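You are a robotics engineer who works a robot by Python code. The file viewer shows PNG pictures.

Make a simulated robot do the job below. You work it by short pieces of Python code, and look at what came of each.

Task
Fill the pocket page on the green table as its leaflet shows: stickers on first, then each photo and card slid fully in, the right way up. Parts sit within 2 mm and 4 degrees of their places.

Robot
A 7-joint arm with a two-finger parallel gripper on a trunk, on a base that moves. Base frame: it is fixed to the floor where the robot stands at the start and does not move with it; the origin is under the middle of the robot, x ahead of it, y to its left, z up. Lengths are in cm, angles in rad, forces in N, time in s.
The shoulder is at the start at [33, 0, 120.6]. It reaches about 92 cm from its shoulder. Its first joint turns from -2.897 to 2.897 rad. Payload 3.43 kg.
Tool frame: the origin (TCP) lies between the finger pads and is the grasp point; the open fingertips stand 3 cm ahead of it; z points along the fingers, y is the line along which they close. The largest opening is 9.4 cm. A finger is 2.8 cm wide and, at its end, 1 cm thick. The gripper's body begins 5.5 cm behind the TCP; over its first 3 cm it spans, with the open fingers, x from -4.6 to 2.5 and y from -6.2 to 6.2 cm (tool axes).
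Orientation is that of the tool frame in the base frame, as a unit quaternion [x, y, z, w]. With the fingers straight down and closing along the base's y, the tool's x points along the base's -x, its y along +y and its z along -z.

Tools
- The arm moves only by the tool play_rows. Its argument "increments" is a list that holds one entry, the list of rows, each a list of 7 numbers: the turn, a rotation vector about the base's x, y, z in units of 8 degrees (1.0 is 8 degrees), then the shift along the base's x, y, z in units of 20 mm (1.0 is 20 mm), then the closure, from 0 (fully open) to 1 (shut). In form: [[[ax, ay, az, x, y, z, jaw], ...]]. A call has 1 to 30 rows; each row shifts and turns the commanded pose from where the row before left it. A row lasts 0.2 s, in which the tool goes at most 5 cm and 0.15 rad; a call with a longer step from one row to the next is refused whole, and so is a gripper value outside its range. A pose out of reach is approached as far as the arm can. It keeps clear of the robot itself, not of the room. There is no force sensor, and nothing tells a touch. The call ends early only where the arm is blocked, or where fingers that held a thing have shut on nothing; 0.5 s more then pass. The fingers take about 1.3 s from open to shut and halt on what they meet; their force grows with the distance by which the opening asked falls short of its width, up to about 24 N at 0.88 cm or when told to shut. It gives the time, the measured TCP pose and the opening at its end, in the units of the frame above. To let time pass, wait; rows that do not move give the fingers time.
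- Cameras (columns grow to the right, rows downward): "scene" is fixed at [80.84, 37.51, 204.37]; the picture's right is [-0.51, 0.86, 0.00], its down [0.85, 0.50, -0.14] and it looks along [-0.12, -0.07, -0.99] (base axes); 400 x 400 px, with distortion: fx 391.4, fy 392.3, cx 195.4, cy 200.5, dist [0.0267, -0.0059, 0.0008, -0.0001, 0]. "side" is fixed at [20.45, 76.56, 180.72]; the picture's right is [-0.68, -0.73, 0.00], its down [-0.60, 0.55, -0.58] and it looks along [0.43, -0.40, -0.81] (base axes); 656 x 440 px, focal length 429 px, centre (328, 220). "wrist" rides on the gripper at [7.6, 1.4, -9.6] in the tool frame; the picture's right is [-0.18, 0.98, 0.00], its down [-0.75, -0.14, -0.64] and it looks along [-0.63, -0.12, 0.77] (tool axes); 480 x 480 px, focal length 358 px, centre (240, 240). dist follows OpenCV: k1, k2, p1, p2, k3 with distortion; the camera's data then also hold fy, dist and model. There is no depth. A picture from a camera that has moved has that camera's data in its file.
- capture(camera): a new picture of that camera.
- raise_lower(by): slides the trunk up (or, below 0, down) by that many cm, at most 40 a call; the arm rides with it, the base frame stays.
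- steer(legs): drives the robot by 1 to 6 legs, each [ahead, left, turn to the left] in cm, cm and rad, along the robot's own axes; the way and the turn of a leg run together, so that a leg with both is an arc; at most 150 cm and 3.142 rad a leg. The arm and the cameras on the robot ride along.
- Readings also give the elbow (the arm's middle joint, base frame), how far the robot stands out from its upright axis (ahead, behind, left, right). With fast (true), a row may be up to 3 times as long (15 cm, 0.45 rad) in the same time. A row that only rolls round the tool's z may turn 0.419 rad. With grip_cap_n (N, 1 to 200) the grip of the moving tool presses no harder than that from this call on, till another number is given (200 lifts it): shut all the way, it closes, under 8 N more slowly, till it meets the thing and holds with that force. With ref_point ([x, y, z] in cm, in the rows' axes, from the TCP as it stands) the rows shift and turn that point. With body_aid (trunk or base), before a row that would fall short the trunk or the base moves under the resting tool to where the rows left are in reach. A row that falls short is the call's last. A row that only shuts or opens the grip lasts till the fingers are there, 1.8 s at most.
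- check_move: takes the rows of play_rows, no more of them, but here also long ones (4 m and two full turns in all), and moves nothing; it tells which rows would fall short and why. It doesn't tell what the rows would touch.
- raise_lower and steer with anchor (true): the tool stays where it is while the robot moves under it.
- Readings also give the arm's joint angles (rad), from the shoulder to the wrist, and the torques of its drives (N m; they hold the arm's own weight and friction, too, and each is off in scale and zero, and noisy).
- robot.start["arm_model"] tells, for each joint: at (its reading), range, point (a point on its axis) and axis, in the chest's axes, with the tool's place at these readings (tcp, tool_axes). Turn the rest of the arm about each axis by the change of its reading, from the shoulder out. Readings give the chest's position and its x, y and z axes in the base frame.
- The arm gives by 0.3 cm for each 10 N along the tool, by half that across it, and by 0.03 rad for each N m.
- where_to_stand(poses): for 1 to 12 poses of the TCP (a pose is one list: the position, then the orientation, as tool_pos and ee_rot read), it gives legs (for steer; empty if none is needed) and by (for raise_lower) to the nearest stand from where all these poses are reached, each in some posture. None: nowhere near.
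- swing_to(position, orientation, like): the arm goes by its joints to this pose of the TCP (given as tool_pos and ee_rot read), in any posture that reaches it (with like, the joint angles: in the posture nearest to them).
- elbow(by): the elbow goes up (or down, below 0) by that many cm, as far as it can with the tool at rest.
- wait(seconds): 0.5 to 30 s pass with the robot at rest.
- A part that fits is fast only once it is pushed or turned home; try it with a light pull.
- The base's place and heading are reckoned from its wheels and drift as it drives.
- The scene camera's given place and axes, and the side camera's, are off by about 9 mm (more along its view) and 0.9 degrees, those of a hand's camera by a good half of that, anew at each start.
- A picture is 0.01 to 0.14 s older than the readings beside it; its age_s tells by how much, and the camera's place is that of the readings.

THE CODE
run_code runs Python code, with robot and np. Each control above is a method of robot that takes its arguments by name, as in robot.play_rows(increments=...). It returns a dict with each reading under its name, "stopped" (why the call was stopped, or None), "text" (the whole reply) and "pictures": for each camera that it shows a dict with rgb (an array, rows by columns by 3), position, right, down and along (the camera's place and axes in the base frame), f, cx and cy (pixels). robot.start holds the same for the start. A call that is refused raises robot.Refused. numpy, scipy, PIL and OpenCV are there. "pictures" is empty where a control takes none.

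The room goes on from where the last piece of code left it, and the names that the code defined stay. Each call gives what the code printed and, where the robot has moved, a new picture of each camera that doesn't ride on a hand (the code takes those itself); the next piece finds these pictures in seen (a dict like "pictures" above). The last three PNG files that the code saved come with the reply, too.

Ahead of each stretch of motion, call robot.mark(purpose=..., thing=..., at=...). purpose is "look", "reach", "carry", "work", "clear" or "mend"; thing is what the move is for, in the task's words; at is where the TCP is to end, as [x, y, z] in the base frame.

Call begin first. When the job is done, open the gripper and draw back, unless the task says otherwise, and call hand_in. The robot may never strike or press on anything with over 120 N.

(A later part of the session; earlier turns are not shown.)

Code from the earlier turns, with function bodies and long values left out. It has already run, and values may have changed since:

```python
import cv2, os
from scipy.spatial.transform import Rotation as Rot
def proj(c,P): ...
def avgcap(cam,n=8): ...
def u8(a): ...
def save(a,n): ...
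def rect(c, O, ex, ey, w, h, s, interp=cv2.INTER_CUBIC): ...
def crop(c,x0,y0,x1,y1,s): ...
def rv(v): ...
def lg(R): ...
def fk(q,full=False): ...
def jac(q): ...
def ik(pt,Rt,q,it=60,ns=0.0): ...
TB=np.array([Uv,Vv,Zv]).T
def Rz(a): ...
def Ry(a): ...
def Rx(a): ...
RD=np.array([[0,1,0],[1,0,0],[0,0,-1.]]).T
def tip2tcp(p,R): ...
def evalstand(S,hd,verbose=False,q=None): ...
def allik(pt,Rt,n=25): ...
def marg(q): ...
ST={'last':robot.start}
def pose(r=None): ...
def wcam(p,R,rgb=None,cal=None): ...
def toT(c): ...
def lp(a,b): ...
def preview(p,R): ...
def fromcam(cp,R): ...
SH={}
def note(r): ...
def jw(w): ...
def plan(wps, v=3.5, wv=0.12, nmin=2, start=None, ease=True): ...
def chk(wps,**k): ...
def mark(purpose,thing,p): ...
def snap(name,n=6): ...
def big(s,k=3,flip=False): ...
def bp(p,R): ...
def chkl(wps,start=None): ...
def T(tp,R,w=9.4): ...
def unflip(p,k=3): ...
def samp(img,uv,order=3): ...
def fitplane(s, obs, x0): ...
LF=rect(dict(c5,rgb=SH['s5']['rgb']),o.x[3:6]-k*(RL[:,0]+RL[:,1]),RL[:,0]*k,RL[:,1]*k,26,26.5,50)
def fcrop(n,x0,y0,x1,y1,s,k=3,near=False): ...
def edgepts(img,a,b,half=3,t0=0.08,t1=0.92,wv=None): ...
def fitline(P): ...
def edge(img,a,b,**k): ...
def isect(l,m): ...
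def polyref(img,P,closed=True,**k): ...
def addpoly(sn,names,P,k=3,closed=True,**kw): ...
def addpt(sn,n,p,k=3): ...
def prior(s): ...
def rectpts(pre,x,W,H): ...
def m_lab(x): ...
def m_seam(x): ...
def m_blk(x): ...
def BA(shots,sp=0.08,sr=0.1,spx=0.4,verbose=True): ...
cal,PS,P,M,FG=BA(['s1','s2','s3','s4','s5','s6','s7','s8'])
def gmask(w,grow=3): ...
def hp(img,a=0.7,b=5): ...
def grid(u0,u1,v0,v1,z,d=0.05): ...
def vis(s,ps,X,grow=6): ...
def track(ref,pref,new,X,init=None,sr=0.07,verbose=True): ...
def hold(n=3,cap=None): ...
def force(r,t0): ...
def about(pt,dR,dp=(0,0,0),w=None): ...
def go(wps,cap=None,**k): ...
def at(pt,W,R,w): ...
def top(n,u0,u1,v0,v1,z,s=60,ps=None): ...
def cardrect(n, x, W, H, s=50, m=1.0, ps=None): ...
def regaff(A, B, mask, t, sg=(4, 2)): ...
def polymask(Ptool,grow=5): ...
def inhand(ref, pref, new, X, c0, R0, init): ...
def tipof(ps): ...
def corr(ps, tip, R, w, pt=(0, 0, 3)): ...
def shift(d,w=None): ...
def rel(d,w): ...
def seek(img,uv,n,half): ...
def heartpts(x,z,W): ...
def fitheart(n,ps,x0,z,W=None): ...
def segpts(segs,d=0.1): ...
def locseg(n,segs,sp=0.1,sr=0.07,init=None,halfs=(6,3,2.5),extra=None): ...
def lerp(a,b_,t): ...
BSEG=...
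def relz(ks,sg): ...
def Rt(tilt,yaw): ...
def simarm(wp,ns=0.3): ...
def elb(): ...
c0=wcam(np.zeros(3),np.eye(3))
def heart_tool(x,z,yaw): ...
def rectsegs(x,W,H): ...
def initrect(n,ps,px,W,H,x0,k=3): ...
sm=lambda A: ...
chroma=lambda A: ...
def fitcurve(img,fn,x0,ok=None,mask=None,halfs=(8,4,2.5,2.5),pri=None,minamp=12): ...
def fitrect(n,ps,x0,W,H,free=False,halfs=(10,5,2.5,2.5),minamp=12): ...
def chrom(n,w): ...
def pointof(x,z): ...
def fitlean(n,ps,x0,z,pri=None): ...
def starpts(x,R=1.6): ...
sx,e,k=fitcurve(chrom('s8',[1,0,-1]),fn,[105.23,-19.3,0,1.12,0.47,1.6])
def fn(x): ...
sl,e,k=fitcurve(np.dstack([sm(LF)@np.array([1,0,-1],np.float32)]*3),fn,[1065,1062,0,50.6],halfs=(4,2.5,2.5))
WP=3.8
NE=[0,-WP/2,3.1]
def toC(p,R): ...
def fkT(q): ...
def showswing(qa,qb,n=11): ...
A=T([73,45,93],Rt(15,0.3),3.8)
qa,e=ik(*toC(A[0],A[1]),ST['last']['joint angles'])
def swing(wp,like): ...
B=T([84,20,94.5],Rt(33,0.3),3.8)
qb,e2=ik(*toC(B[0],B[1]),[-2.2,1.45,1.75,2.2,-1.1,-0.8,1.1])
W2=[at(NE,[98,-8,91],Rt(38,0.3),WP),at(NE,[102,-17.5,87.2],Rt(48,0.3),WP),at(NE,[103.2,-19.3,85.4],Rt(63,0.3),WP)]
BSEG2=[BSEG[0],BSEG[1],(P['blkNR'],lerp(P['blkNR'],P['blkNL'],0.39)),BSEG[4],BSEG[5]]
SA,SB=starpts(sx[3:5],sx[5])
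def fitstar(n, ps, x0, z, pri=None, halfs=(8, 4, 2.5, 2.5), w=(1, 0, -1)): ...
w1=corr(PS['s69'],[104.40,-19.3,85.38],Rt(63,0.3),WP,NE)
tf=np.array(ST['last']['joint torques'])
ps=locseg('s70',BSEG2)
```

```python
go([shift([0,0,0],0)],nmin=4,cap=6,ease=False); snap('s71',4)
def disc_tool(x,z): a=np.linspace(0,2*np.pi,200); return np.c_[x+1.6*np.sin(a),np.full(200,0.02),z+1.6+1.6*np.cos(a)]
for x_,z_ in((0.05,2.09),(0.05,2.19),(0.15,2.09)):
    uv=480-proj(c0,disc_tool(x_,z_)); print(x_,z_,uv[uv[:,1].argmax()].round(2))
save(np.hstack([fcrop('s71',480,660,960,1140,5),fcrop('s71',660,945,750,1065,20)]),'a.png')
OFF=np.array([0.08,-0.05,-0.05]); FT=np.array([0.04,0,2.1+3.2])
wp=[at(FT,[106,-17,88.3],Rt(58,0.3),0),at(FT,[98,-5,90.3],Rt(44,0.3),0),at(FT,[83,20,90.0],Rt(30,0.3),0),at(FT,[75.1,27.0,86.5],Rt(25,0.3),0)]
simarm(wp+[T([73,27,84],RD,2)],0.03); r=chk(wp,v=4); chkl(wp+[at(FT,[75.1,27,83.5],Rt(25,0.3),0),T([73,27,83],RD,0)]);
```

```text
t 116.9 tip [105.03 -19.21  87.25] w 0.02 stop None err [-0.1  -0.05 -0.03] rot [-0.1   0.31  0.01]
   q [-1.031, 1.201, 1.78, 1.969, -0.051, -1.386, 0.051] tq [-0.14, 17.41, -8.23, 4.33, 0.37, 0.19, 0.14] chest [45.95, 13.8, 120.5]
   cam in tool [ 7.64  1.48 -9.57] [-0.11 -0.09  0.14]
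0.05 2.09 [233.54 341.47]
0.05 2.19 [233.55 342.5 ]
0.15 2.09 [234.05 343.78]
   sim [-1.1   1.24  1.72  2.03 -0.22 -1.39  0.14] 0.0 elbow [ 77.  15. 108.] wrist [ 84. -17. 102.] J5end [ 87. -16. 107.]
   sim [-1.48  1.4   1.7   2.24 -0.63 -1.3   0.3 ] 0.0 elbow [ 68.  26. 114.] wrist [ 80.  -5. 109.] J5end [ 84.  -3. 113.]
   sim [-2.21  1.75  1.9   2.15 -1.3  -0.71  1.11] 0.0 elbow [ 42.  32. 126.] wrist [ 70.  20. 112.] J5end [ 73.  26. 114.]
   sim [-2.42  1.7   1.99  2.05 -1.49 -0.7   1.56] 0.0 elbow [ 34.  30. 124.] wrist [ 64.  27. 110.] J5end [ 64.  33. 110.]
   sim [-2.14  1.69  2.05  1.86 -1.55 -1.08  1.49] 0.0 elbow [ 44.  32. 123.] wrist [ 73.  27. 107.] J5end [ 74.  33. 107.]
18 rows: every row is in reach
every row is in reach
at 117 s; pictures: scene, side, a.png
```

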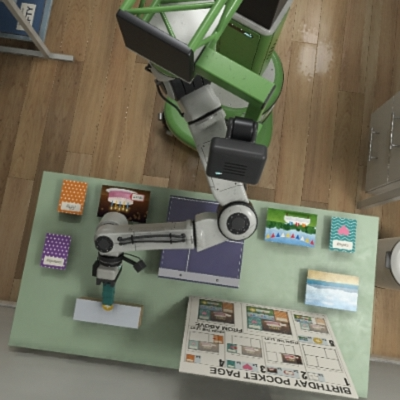

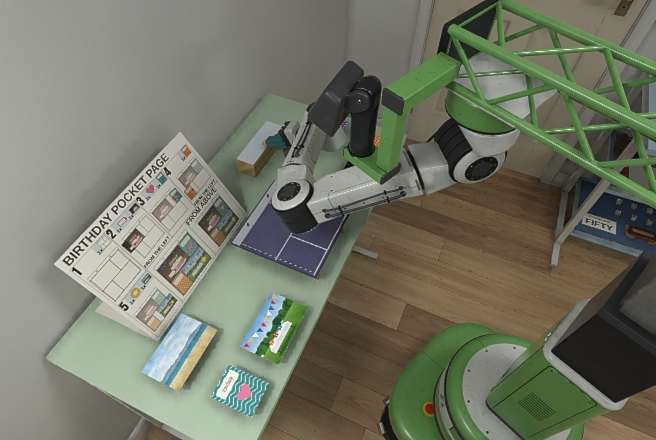

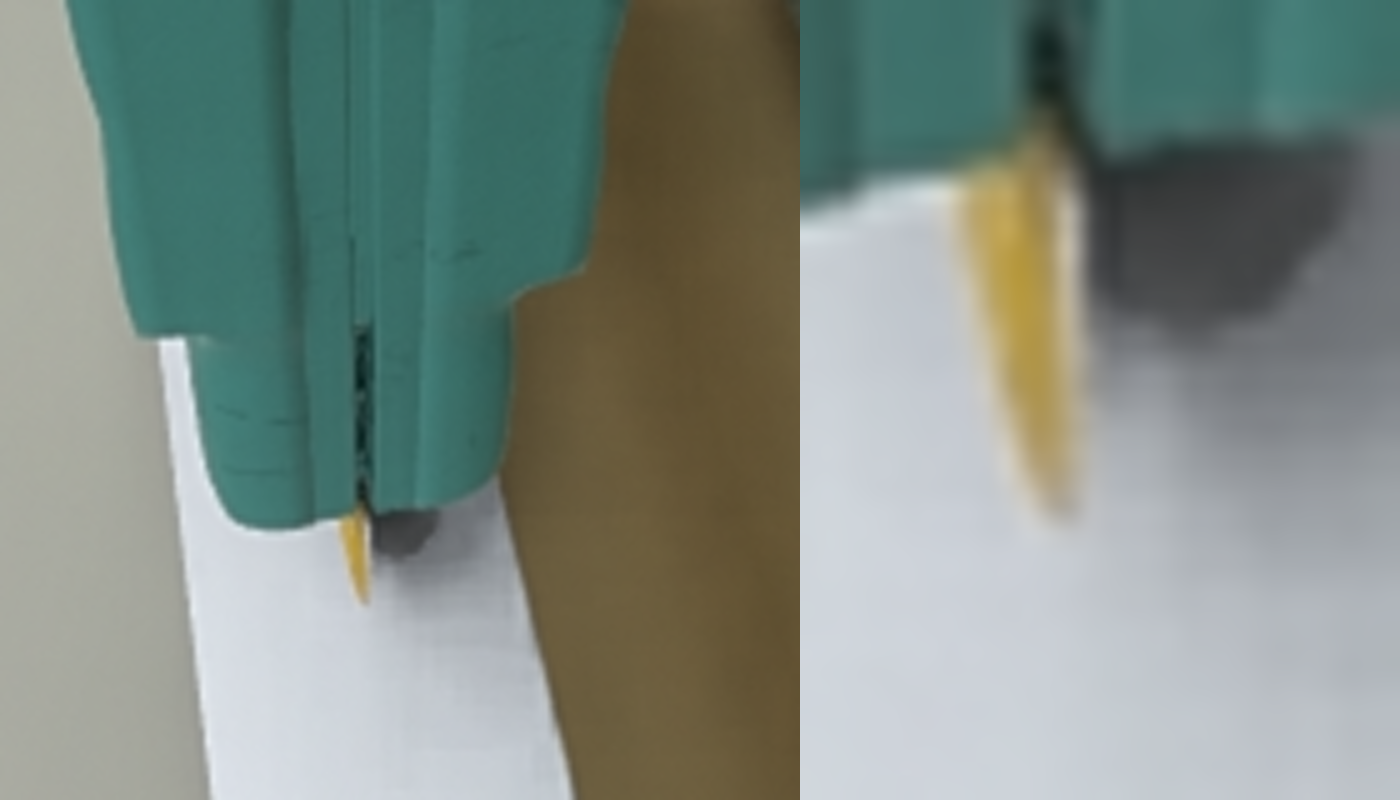

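```python
wp=[at(FT,[106,-17,88.3],Rt(58,0.3),0),at(FT,[98,-5,90.3],Rt(44,0.3),0),at(FT,[82,19,89.8],Rt(37,0.3),0),at(FT,[75.0,28.0,86.5],Rt(36,0.3),0)]
r=chk(wp,v=4)
if 'every row' in r['text']:
    mark('carry','star sticker',at(FT,[75.0,27.4,83.5],Rt(36,0.3),0)[0]); go(wp,v=4); print(elb()); snap('s72'); save(big(SH['s72'],3,True),'a.png')
```

```text
19 rows: every row is in reach
t 121.4 tip [73.47 27.95 88.47] w 0.02 stop None err [-0.11 -0.05  0.05] rot [-0.12 -0.3  -0.02]
   q [-2.405, 1.874, 2.283, 2.051, -1.754, -0.18, 1.827] tq [-0.64, 17.74, -6.29, 1.35, -0.84, 0.79, 0.16] chest [45.96, 13.85, 120.48]
[ 34.6  29.1 129.3]
   cam in tool [ 7.55  1.43 -9.63] [-0.03 -0.1   0.18]
at 121 s; pictures: scene, side, a.png
```

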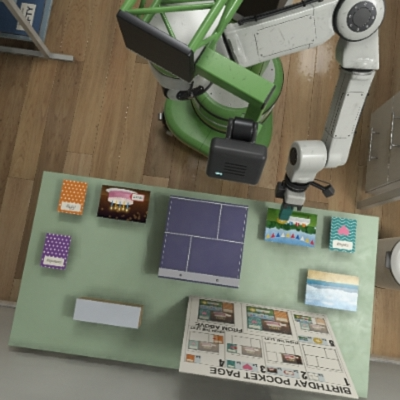

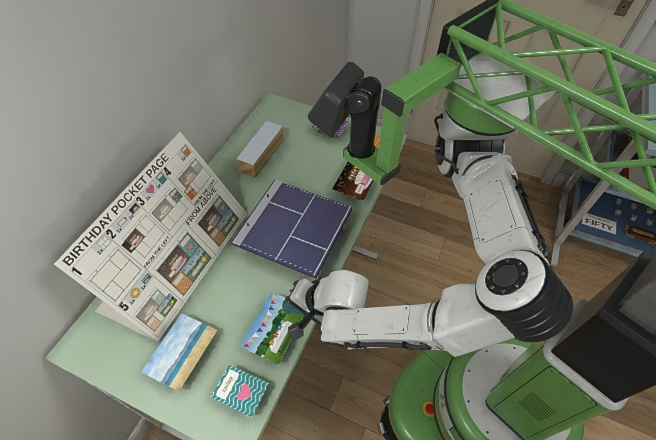

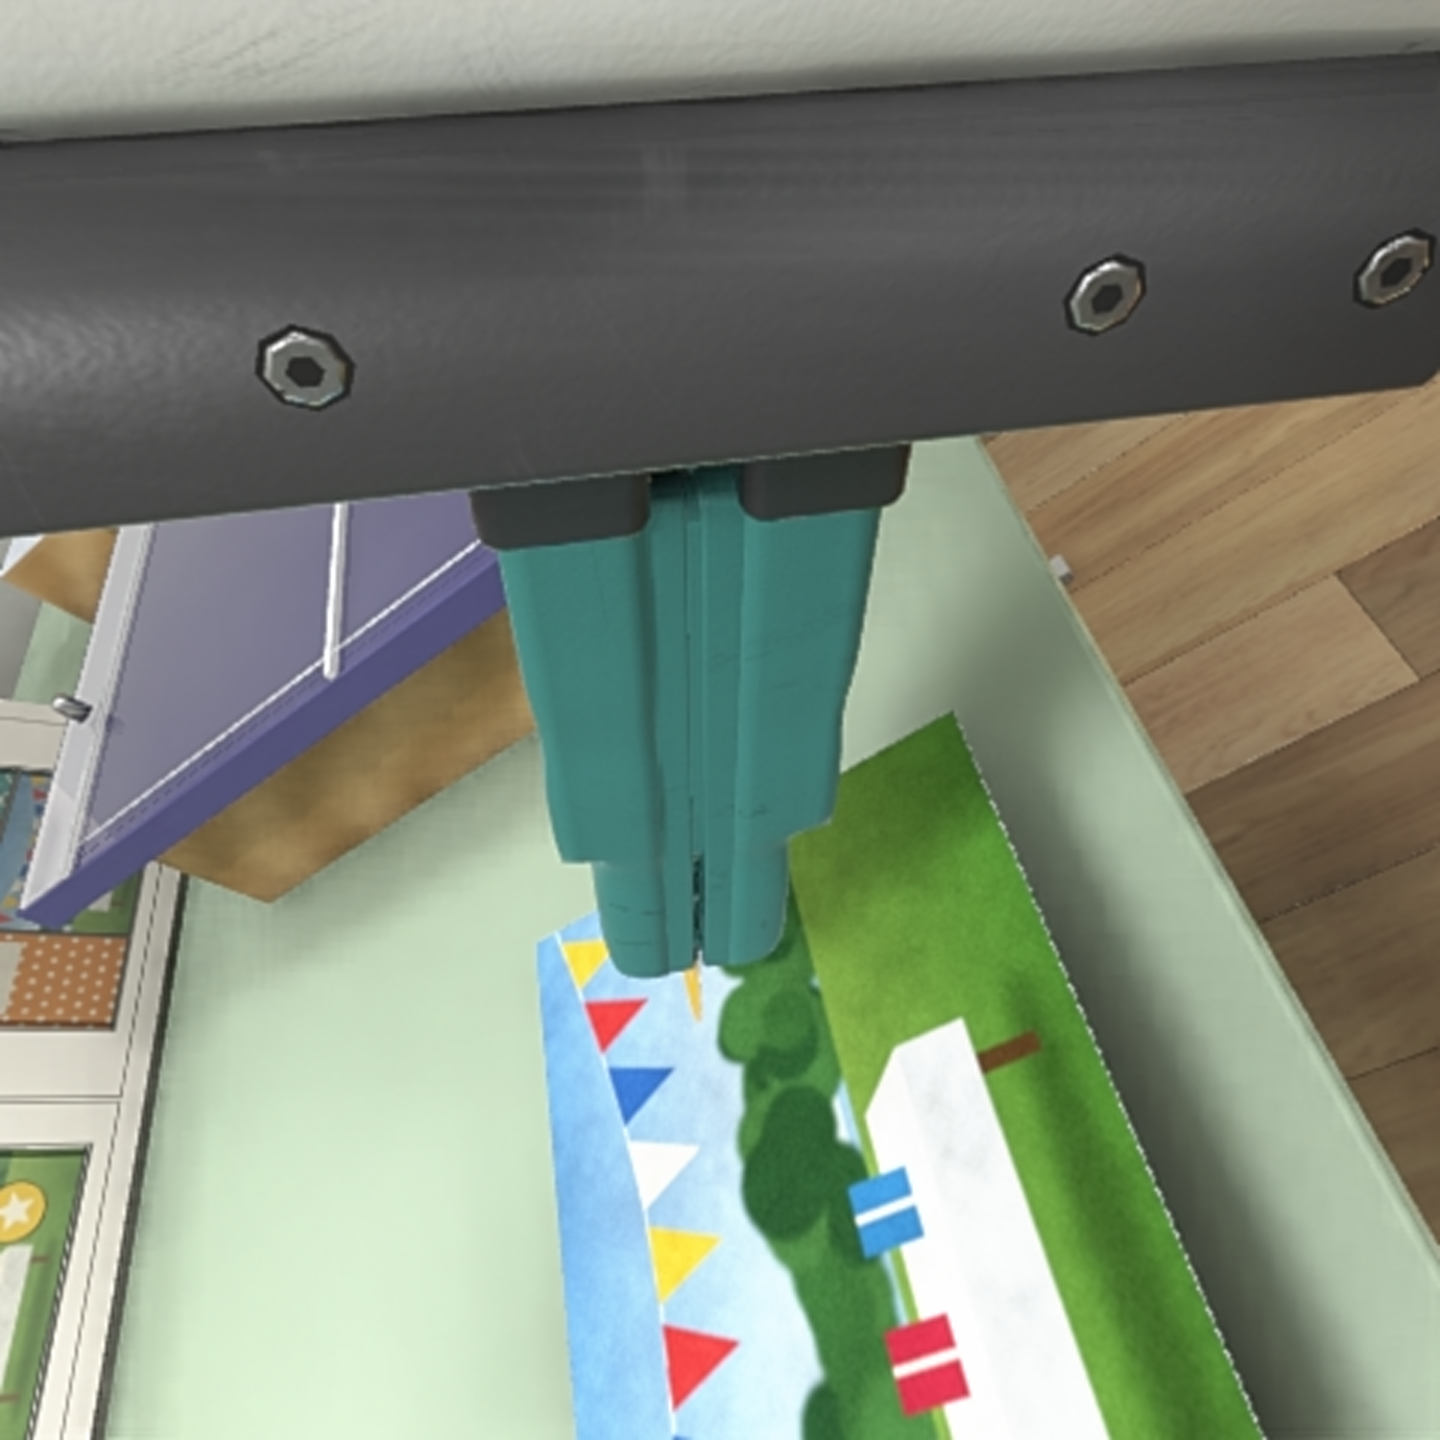

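```python
PS['s72']=prior(SH['s72']); SMK=polymask(disc_tool(0.04,2.1),5); SH['s72']['mask']=SMK
gd0=initrect('s72',PS['s72'],{'FR':(537,942),'NR':(953,710)},15.24,10.16,[75.4,31.6,83.5,0])
gd=fitrect('s72',PS['s72'],gd0,15.24,10.16,False,(6,3,2.5))
GK=cardrect('s72',gd,15.2,10.2)
mk=np.zeros(LF.shape[:2],bool); mk[725:1195,780:1080]=True; mk[725:1030,1020:]=False
mp=regaff(LF,GK,mk,(430-851,305-961)); so=(mp([sl[:2]])[0]-[430,305])/50; print(so,(mp([(1236,701),(1236,1221)])-[430,305])/50)
save(np.hstack([GK,LF[656:1266,421:1281]]),'a.png')
```

```text
init [75.46 31.57 83.44  0.07] [ 0. -0.  0. -0.]
   rect [75.375 31.68  83.552  0.349] rms 0.19 n 202
[-421.64 -658.23   -6.19   -1.68   -0.01   -5.55] 51.7
[4.19048934 1.96340071] [[ 7.58388523 -5.14430747]
 [ 7.525484    5.06344955]]
at 121 s; pictures: a.png
```

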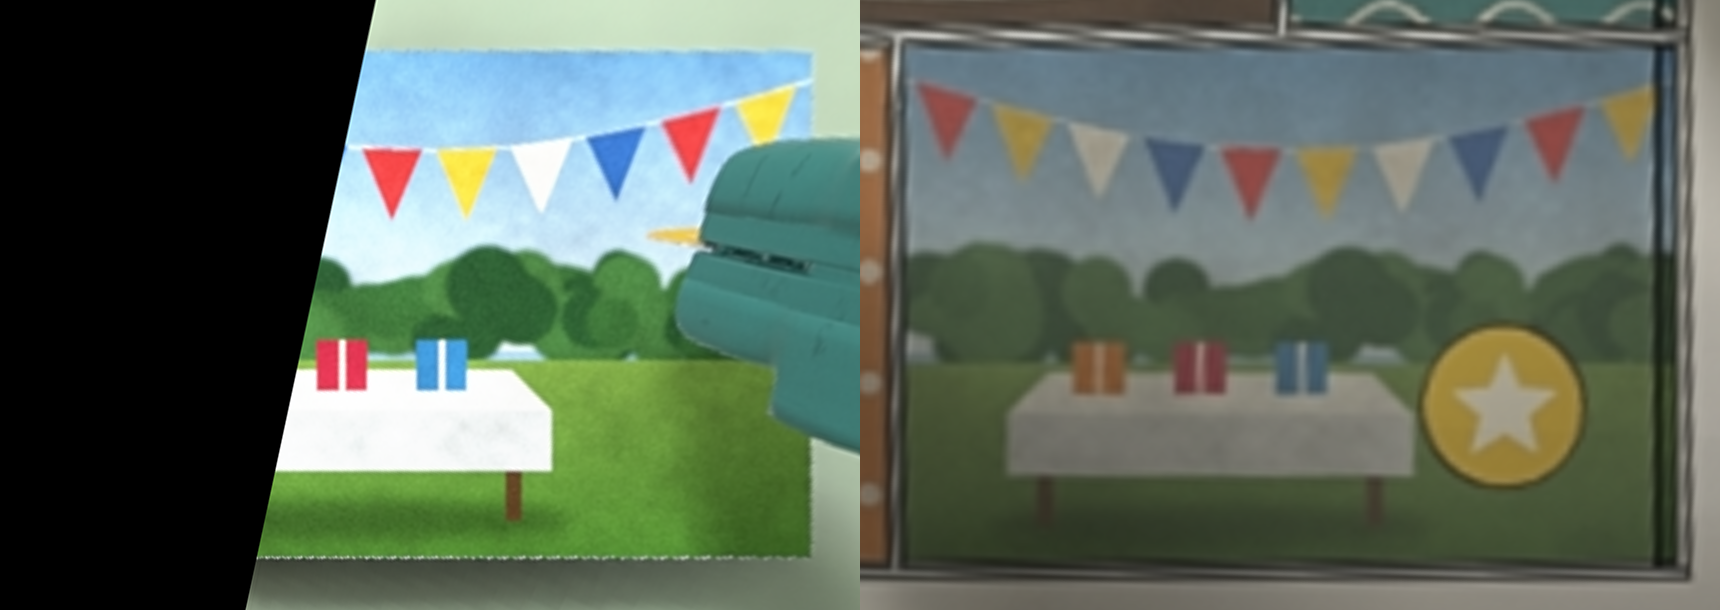

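```python
stg=gd[:3]+Rz(gd[3])@[-1.98,-4.21,0.04]; ftg=gd[:3]+Rz(gd[3])@[-0.38,-4.21,0]
Xgd=grid(gd[0]-4.8,gd[0]+4.7,gd[1]-7.4,gd[1]+3,gd[2],0.07)
go([corr(PS['s72'],ftg+[0,0,0.06],Rt(36,0.35),0,FT)],v=1); snap('s73',4); SH['s73']['mask']=SMK
ps=track('s72',PS['s72'],'s73',Xgd); f=ps[0]+ps[1]@FT; print(f,ftg)
if np.linalg.norm(f-ftg)<0.3:
    try: go([shift(ftg+[0,0,0.02]-f,0.0),shift(ftg+[0,0,0.01]-f,2.0)],nmin=1,ease=False) if False else None
    except RuntimeError: pass
    d=ftg+[0,0,0.02]-f; p,R,w=ST['cmd']
    rows=[[0,0,0]+[float(v) for v in TB@d/2]+[1.0]]+[[0,0,0,0,0,0,jw(w)] for w in(0.5,1.0,1.5,2.0)]
    r=robot.play_rows(increments=[rows]); ST['cmd']=(p+d,R,2.0) if not r['stopped'] else pose(r)+(2.0,); note(r)
    snap('s74',4); SMK2=polymask(np.vstack([disc_tool(0.04,2.1)+[0,0.5,0],disc_tool(0.04,2.1)-[0,1,0]]),5); SH['s74']['mask']=SMK2
    ps=track('s73',PS['s73'],'s74',Xgd); x=fitstar('s74',ps,[ftg[0],ftg[1],0,35,0],gd[2],w=(1,-0.5,-0.3))
    save(fcrop('s74',420,660,1020,1260,5),'a.png')
```

```text
t 122.8 tip [73.64 27.47 85.47] w 0.02 stop None err [-0.09 -0.03  0.11] rot [-0.01  0.06 -0.16]
   q [-2.372, 1.812, 2.281, 2.026, -1.487, -0.209, 1.58] tq [0.15, 18.53, -5.82, 1.56, -0.79, 0.61, 0.12] chest [45.95, 13.85, 120.43]
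   cam in tool [ 7.59  1.4  -9.71] [-0.01 -0.05  0.1 ]
   track s73 tip [73.579 27.414 85.492] vs cmd [-0.15  -0.089  0.124] [-0.    0.15 -0.16] rms 5.2 n 12163
[74.91710233 27.46653909 83.62167391] [75.02093648 27.46825839 83.55154605]
t 124.2 tip [73.78 27.44 85.23] w 2.02 stop None err [-0.05 -0.06 -0.08] rot [-0.13 -0.02 -0.1 ]
   q [-2.388, 1.787, 2.257, 2.023, -1.484, -0.241, 1.592] tq [-0.1, 18.31, -6.29, 1.1, -1.03, 0.83, 0.2] chest [45.82, 13.74, 120.43]
   cam in tool [ 7.48  1.48 -9.74] [0.01 0.   0.19]
   track s74 tip [73.641 27.453 85.401] vs cmd [-0.191 -0.051  0.083] [-0.1   0.18 -0.15] rms 2.7 n 10818
   star foot U,V,yaw,lean [74.957 27.379 -0.846 35.924  0.094] rms 0.30 n 173 near edge [72.37 27.42 85.43] [-0.03 -1.02  2.24]
at 124 s; pictures: scene, side, a.png
```

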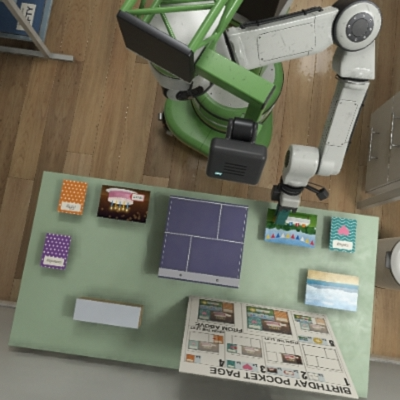

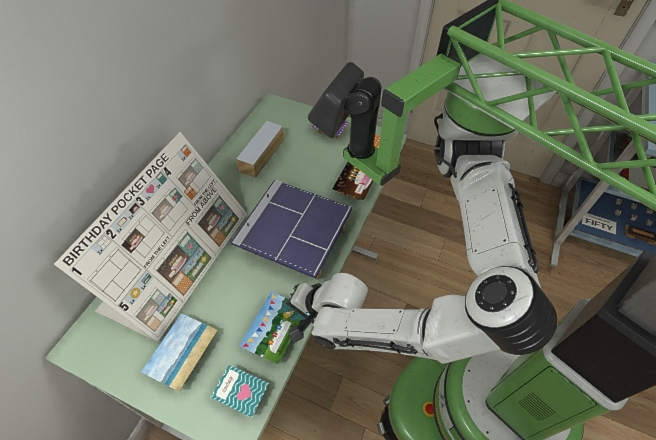

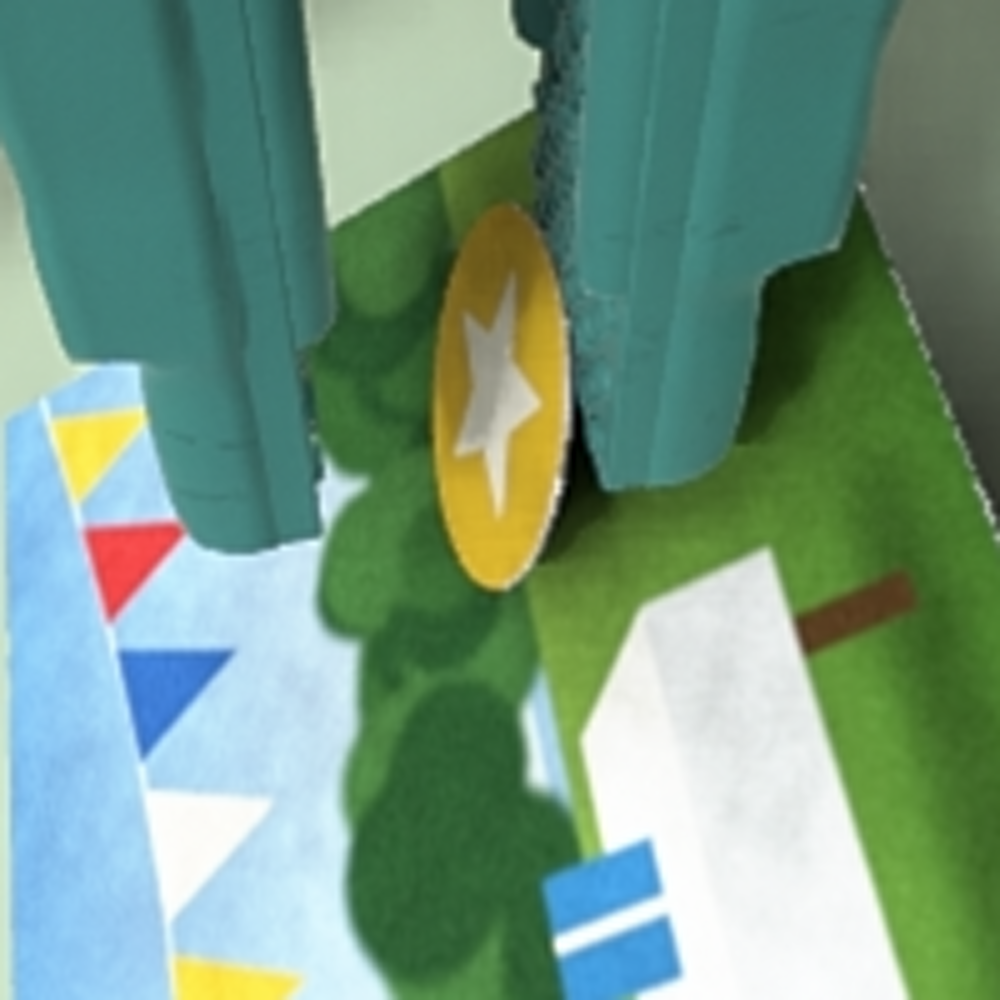

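```python
AN=np.array([-0.03,-1.0,2.22])
def lay(ps,tilt,h,foot,v=27.42): return corr(ps,[foot-np.sqrt(3.2**2-h*h),v,gd[2]+h],Rt(tilt,0.35),2.0,AN)
go([lay(PS['s74'],27,1.62,74.84)],wv=0.07); snap('s75',4); SH['s75']['mask']=SMK3=polymask(np.vstack([disc_tool(0.04,2.1)+[0,1.2,0],disc_tool(0.04,2.1)-[0,1,0]]),5)
ps=track('s74',PS['s74'],'s75',Xgd); x=fitstar('s75',ps,[74.85,27.4,0,30,0],gd[2],w=(1,-0.5,-0.3))
save(fcrop('s75',420,660,1020,1260,4),'a.png')
```

```text
t 125.3 tip [73.49 27.47 84.81] w 2.02 stop None err [-0.04 -0.03 -0.04] rot [-0.12 -0.13  0.09]
   q [-2.314, 1.819, 2.238, 2.007, -1.499, -0.391, 1.518] tq [-0.05, 18.64, -6.73, 1.51, -0.8, 0.6, 0.12] chest [45.89, 13.88, 120.5]
   cam in tool [ 7.58  1.48 -9.72] [-0.07  0.11  0.17]
   track s75 tip [73.362 27.454 84.966] vs cmd [-0.156 -0.055  0.118] [-0.11  0.01  0.14] rms 2.0 n 10485
   star foot U,V,yaw,lean [74.863 27.328 -2.256 30.367  0.227] rms 0.23 n 183 near edge [72.1  27.44 85.17] [-0.   -1.03  2.25]
at 125 s; pictures: scene, side, a.png
```

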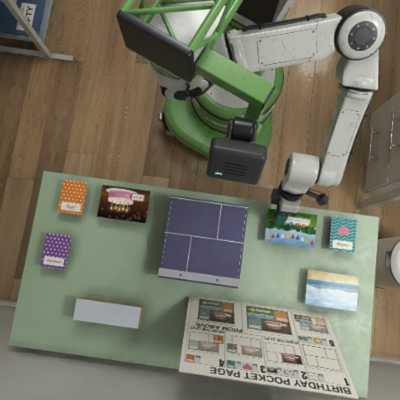

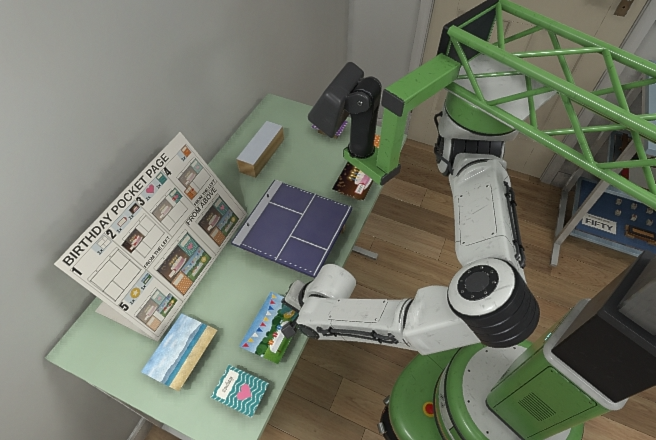

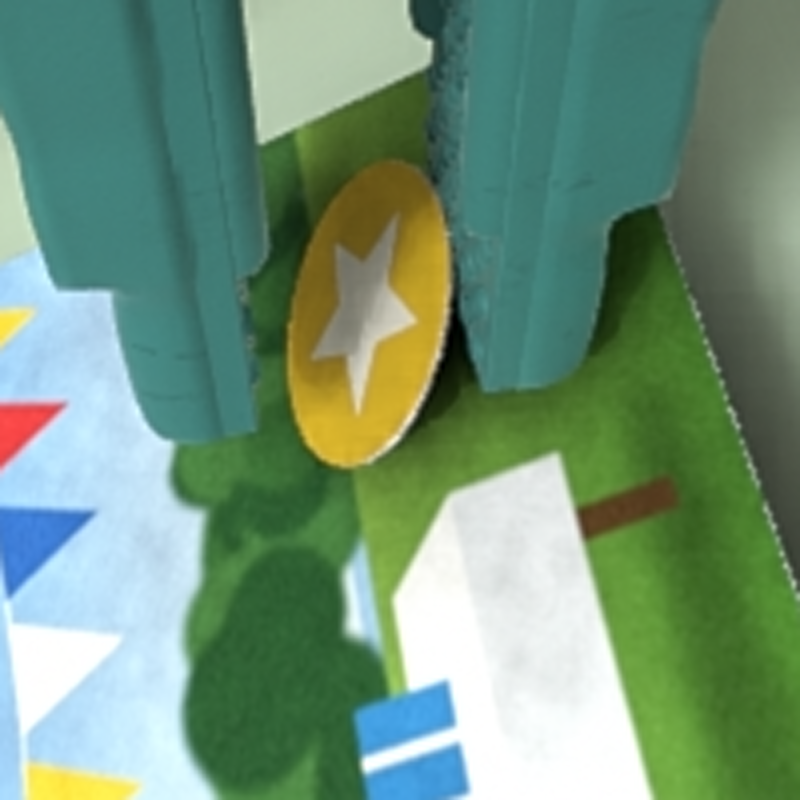

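```python
import inspect
print(pose(), ST['cmd'], OFF, AN, ftg, stg)
```

```text
(array([72.10894618, 27.45731014, 87.48      ]), array([[-0.01003542,  0.88849848,  0.45876981],
       [ 0.99994964,  0.00894903,  0.00454196],
       [-0.00007002,  0.45879228, -0.88854355]])) (array([72.14673659, 27.49219575, 87.5163036 ]), array([[-0.00841659,  0.88951889,  0.45682087],
       [ 0.99996257,  0.00657074,  0.00562909],
       [ 0.00200553,  0.45685114, -0.8895409 ]]), 2.0) [ 0.08 -0.05 -0.05] [-0.03 -1.    2.22] [75.02093648 27.46825839 83.55154605] [73.42096618 27.45850963 83.59154605]
at 125 s; pictures: none, as the robot has not moved
```

```python
s=snap('s76'); ps=track('s75',PS['s75'],'s76',Xgd)
x=fitstar('s76',ps,[74.863,27.328,-2.26,30,0],gd[2],w=(1,-0.5,-0.3))
im=big(s,3,True).copy()
save('a.png',im) if False else None
print(SA.shape, SA.min(0),SA.max(0))
```

```text
cam in tool [ 7.58  1.48 -9.72] [-0.07  0.11  0.17]
   track s76 tip [73.363 27.453 84.961] vs cmd [-0.155 -0.056  0.113] [-0.11 -0.03  0.14] rms 0.6 n 10891
   star foot U,V,yaw,lean [74.863 27.329 -2.283 30.38   0.461] rms 0.21 n 184 near edge [72.11 27.44 85.17] [ 0.   -1.02  2.24]
(220, 3) [-1.58400099 -1.58400099  0.        ] [1.58400099 1.58400099 0.        ]
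at 125 s; pictures: none, as the robot has not moved
```

```python
save(big(SH['s76'],2,True),'a.png')
print(SA[::22].round(2))
print([k for k in SH.keys()])
```

```text
[[ 1.58  0.    0.  ]
 [ 0.64  1.45  0.  ]
 [-1.06  1.18  0.  ]
 [-1.51 -0.49  0.  ]
 [-0.17 -1.58  0.  ]
 [ 1.37 -0.79  0.  ]
 [ 0.4   0.62  0.  ]
 [-0.56  0.6   0.  ]
 [-0.8  -0.43  0.  ]
 [ 0.22 -0.97  0.  ]]
['s0', 's1', 's2', 's3', 's4', 's5', 's6', 's7', 's8', 's9', 's10', 's11', 's12', 's13', 's14', 's15', 's16', 's17', 's18', 's19', 's20', 's21', 's22', 's23', 's24', 's25', 's26', 's27', 's28', 's29', 's30', 's31', 's32', 's33', 's34', 's35', 's36', 's37', 's38', 's39', 's40', 's41', 's42', 's43', 's44', 's45', 's46', 's47', 's48', 's48c', 's49', 's50', 's51', 's52', 'c', 's53', 's54', 's55', 's56', 's57', 's58', 's59', 's60', 's61', 's62', 's63', 's64', 's65', 's66', 's68', 's69', 's70', 's71', 's72', 's73', 's74', 's75', 's76']
at 125 s; pictures: a.png
```

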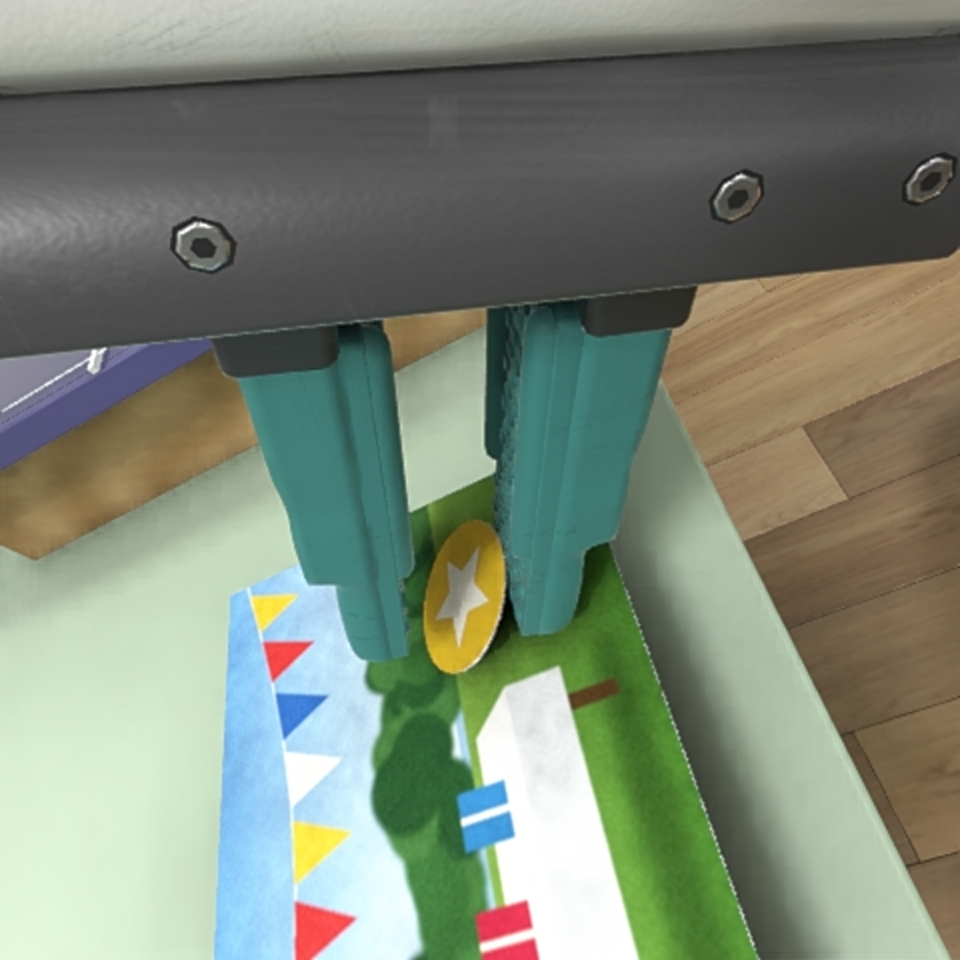

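```python
ps=PS['s76']
w1=lay(ps,15,1.55,74.55,27.85)
mark('carry','star sticker',w1[0])
r=go([w1],v=1.0,wv=0.06,nmin=4)
s=snap('s77'); ps=track('s75',PS['s75'],'s77',Xgd)
x=fitstar('s77',ps,[74.55,27.38,-9,29,0],gd[2],w=(1,-0.5,-0.3),halfs=(10,6,4,2.5,2.5))
save(big(s,2,True),'a.png')
```

```text
t 127.0 tip [73.02 28.04 84.6 ] w 2.02 stop None err [-0.04  0.1   0.11] rot [-0.    0.13  0.  ]
   q [-2.225, 1.82, 2.196, 1.946, -1.587, -0.644, 1.536] tq [-1.21, 18.58, -6.57, 0.7, -0.94, 0.46, 0.09] chest [45.9, 13.89, 120.51]
   cam in tool [ 7.36  1.33 -9.68] [-0.12 -0.02  0.28]
   track s77 tip [72.896 27.869 84.589] vs cmd [-0.176 -0.074  0.095] [-0.08  0.27  0.01] rms 2.5 n 10780
   star foot U,V,yaw,lean [74.515 27.576 -3.398 28.866 -4.03 ] rms 0.29 n 146 near edge [71.72 27.74 85.1 ] [-0.12 -1.01  2.21]
at 127 s; pictures: scene, side, a.png
```

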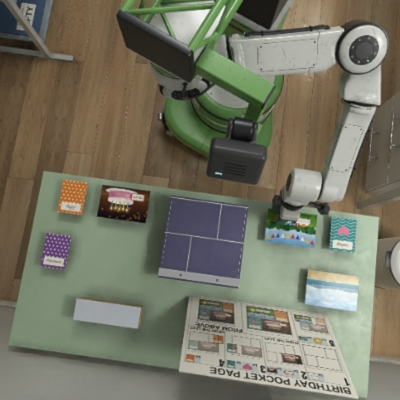

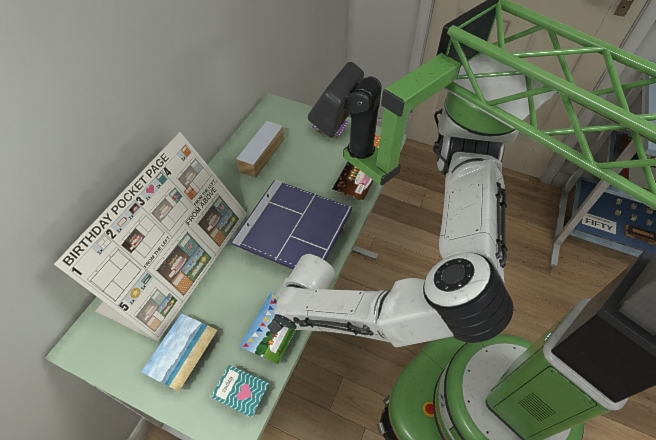

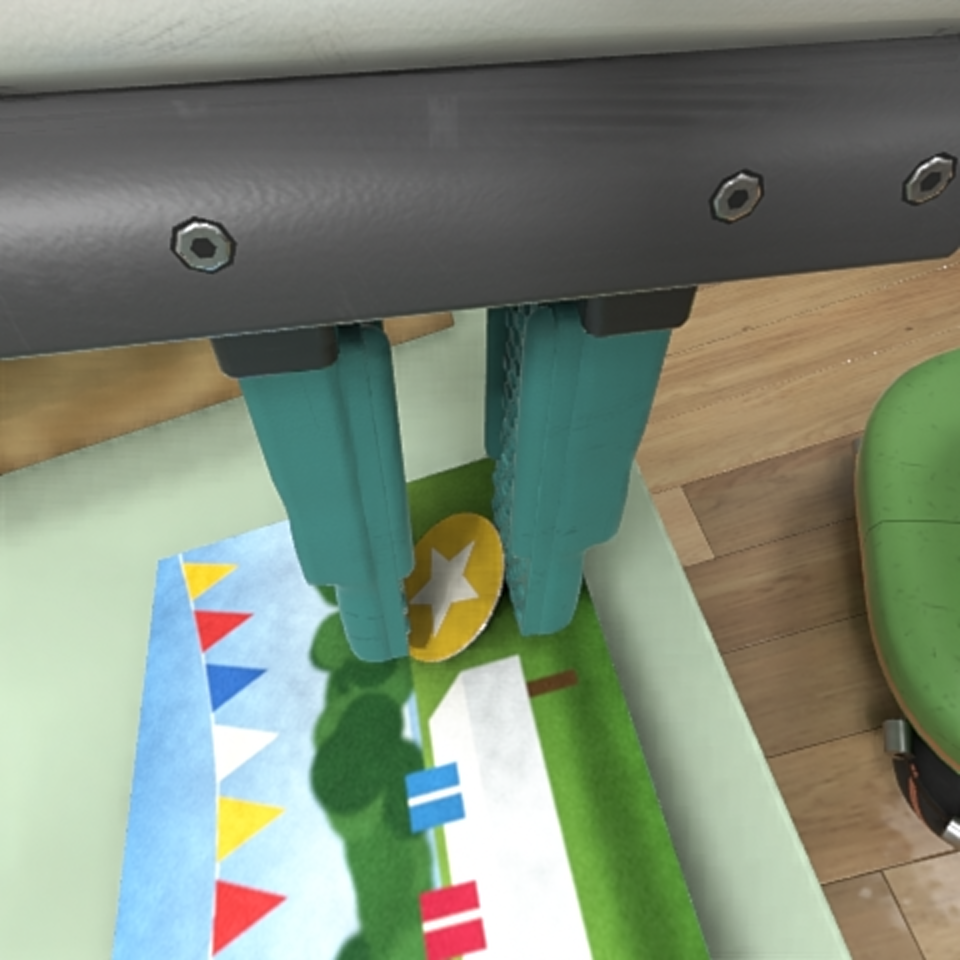

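```python
ps=PS['s77']
w1=lay(ps,9,1.50,74.55,27.44); w2=lay(ps,0,1.42,75.0,27.44)
mark('carry','star sticker',w2[0])
r=go([w1,w2],v=1.0,wv=0.06,nmin=6)
s=snap('s78'); ps=track('s77',PS['s77'],'s78',Xgd); ps=track('s75',PS['s75'],'s78',Xgd)
x=fitstar('s78',ps,[75.0,27.46,0,26,0],gd[2],w=(1,-0.5,-0.3),halfs=(10,6,4,2.5,2.5))
x=fitstar('s78',ps,[75.0,27.46,0,26,0],gd[2],w=(1,-0.5,-0.3),halfs=(10,6,4,2.5,2.5),pri=lambda x:[(x[4]-0.35)*20])
save(big(s,2,True),'a.png')
```

```text
t 128.8 tip [73.22 27.57 83.99] w 2.02 stop None err [-0.09  0.03 -0.11] rot [-0.11  0.11 -0.07]
   q [-2.07, 1.805, 2.182, 1.841, -1.662, -0.927, 1.506] tq [-0.52, 20.25, -6.83, 0.42, -0.99, 0.01, 0.13] chest [45.9, 13.88, 120.54]
   cam in tool [ 7.54  1.5  -9.86] [0.   0.09 0.17]
   track s78 tip [73.149 27.483 84.193] vs cmd [-0.16  -0.067  0.097] [-0.09  0.33 -0.1 ] rms 8.0 n 12877
   track s78 tip [73.151 27.484 84.198] vs cmd [-0.158 -0.067  0.102] [-0.15  0.36 -0.09] rms 4.3 n 10876
   star foot U,V,yaw,lean [74.968 27.898  9.534 27.294 -1.613] rms 0.37 n 121 near edge [72.16 27.43 85.02] [-0.05 -0.99  2.18]
   star foot U,V,yaw,lean [74.963 27.871  7.882 28.069  0.349] rms 0.43 n 124 near edge [72.17 27.48 85.06] [ 0.   -0.99  2.14]
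at 129 s; pictures: scene, side, a.png
```

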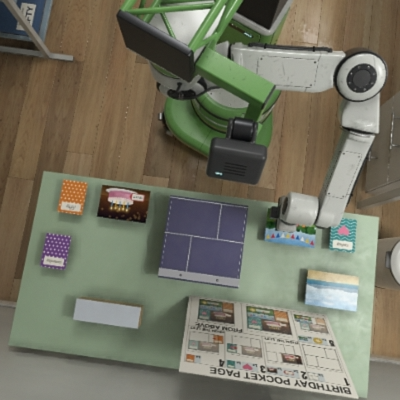

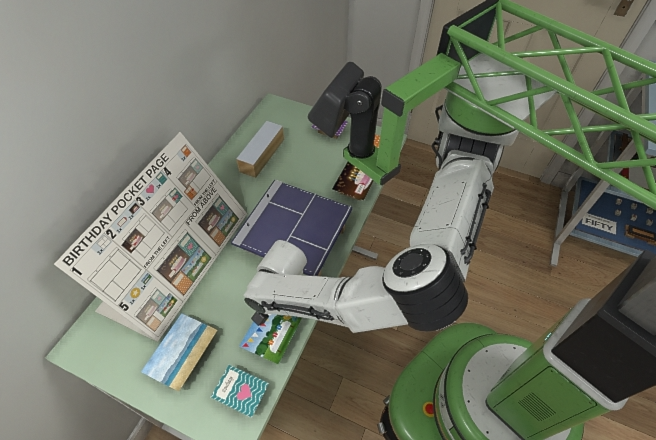

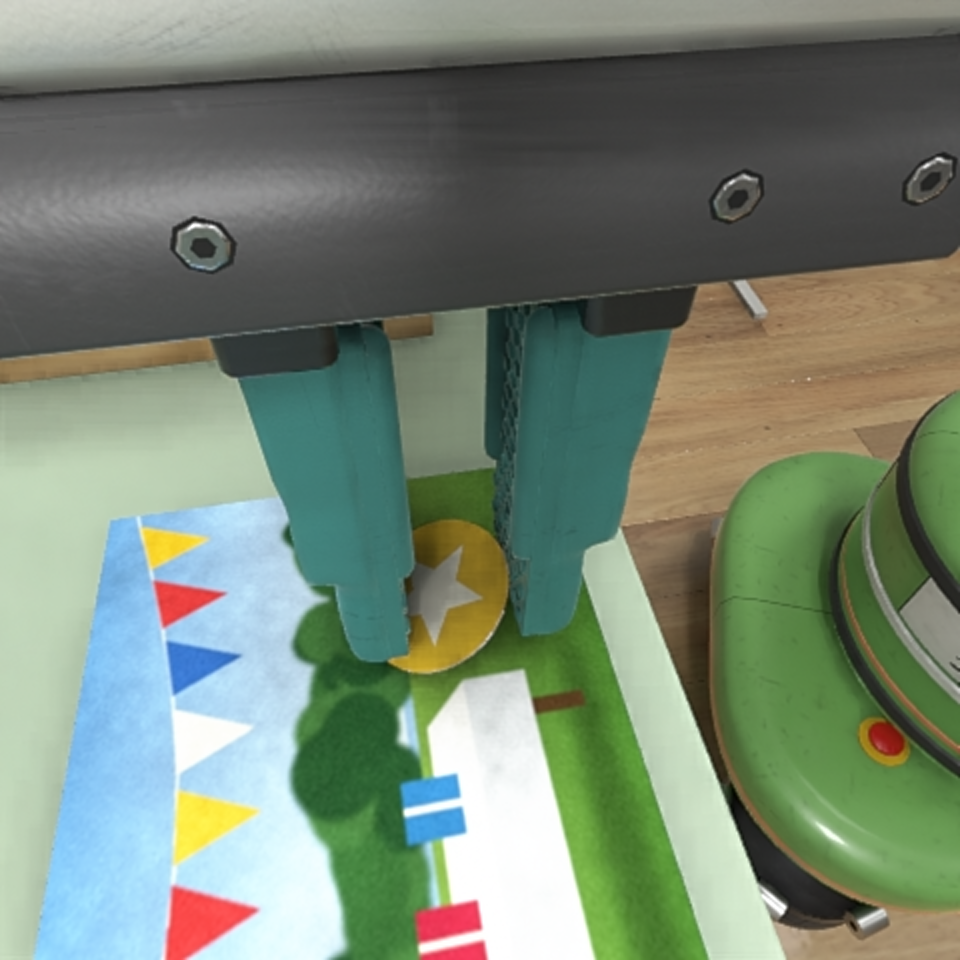

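```python
ps=PS['s78']
ws=[lay(ps,0,1.55,75.0,28.12), lay(ps,0,1.55,75.55,28.05), lay(ps,0,1.55,75.5,27.47), lay(ps,0,1.5,75.12,27.45)]
mark('carry','star sticker',ws[-1][0])
r=go(ws,v=0.3,wv=0.06,nmin=6,ease=False)
s=snap('s79'); ps=track('s75',PS['s75'],'s79',Xgd)
x=fitstar('s79',ps,[75.1,27.46,0,28,0],gd[2],w=(1,-0.5,-0.3),halfs=(10,6,4,2.5,2.5))
x=fitstar('s79',ps,[75.1,27.46,0,28,0],gd[2],w=(1,-0.5,-0.3),halfs=(10,6,4,2.5,2.5),pri=lambda x:[(x[4]-0.35)*20])
save(big(s,2,True),'a.png')
```

```text
t 130.9 tip [73.43 27.71 84.34] w 2.02 stop None err [-0.01  0.17  0.17] rot [-0.08  0.27 -0.2 ]
   q [-2.07, 1.801, 2.173, 1.84, -1.66, -0.934, 1.506] tq [-0.54, 19.48, -6.22, 0.29, -0.96, 0.08, 0.15] chest [45.9, 13.89, 120.54]
   cam in tool [ 7.31  1.43 -9.33] [ 0.01 -0.02  0.24]
   track s79 tip [73.304 27.495 84.252] vs cmd [-0.148 -0.057  0.083] [-0.21  0.43 -0.23] rms 4.4 n 10906
   star foot U,V,yaw,lean [75.089 27.902 11.322 28.627 -5.15 ] rms 0.35 n 119 near edge [72.33 27.35 85.08] [-0.14 -0.97  2.17]
   star foot U,V,yaw,lean [75.07  27.803  5.565 31.188  0.348] rms 0.41 n 121 near edge [72.35 27.54 85.21] [ 0.04 -0.96  2.04]
at 131 s; pictures: scene, side, a.png
```

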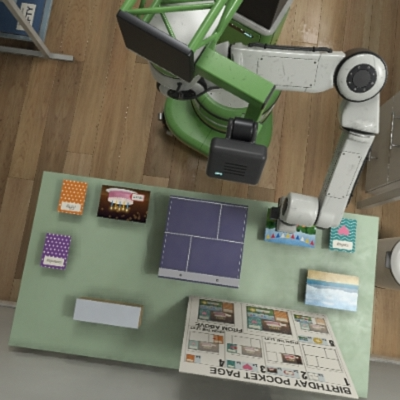

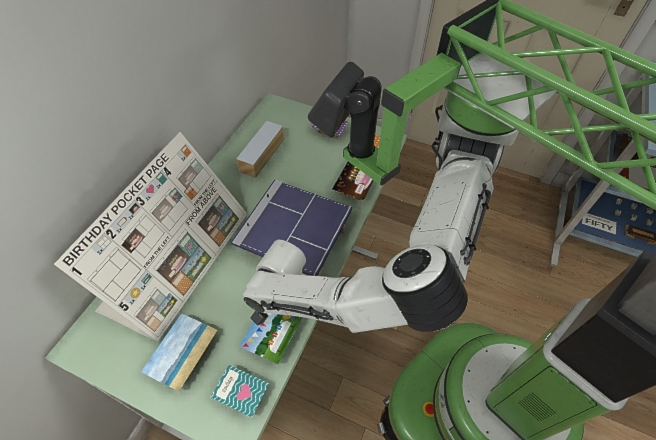

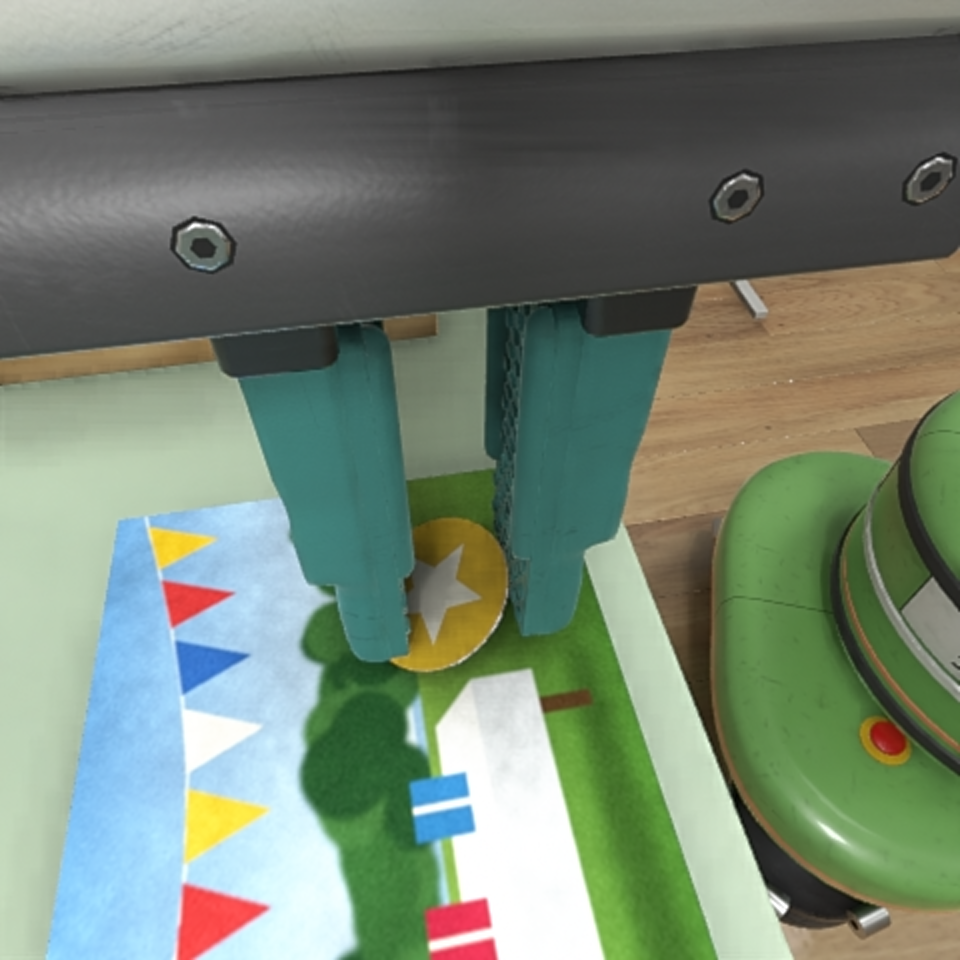

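```python
def starpts(x,z):
    R=Rz(x[2])@Ry(x[3]); S=Rz(x[4]); return np.array([x[0],x[1],z])+(SA@S.T-[1.6,0,-0.04])@R.T
ims=[]
for n,x0 in [('s76',[74.863,27.328,-2.26,30,0]),('s77',[74.5,27.5,-5,29,0]),('s78',[75,27.8,8,27,0]),('s79',[75.1,27.8,6,29,0])]:
    x=fitstar(n,PS[n],x0,gd[2],w=(1,-0.5,-0.3))
    k,res=ST['fit']
    uv=proj(wcam(*PS[n]),starpts(x,gd[2]))
    x0_,y0_=215,135; K=7
    a=cv2.resize(SH[n]['rgb'][y0_:y0_+95,x0_:x0_+90].astype(np.float32),None,fx=K,fy=K,interpolation=cv2.INTER_CUBIC); a=u8(a).copy()
    for (u,v),kk in zip(uv,k): cv2.circle(a,(int(round((u-x0_)*K)),int(round((v-y0_)*K))),1,(255,0,0) if kk else (0,0,255),-1)
    ims.append(a[::-1,::-1])
save(np.vstack([np.hstack(ims[:2]),np.hstack(ims[2:])]),'a.png')
```

```text
star foot U,V,yaw,lean [74.863 27.329 -2.283 30.38   0.461] rms 0.21 n 184 near edge [72.11 27.44 85.17] [ 0.   -1.02  2.24]
   star foot U,V,yaw,lean [74.515 27.576 -3.404 28.857 -4.026] rms 0.29 n 146 near edge [71.72 27.74 85.1 ] [-0.12 -1.01  2.21]
   star foot U,V,yaw,lean [74.968 27.897  9.473 27.297 -1.542] rms 0.38 n 122 near edge [72.16 27.43 85.02] [-0.05 -0.99  2.18]
   star foot U,V,yaw,lean [75.089 27.902 11.327 28.624 -5.145] rms 0.34 n 119 near edge [72.33 27.35 85.08] [-0.14 -0.97  2.17]
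at 131 s; pictures: a.png
```

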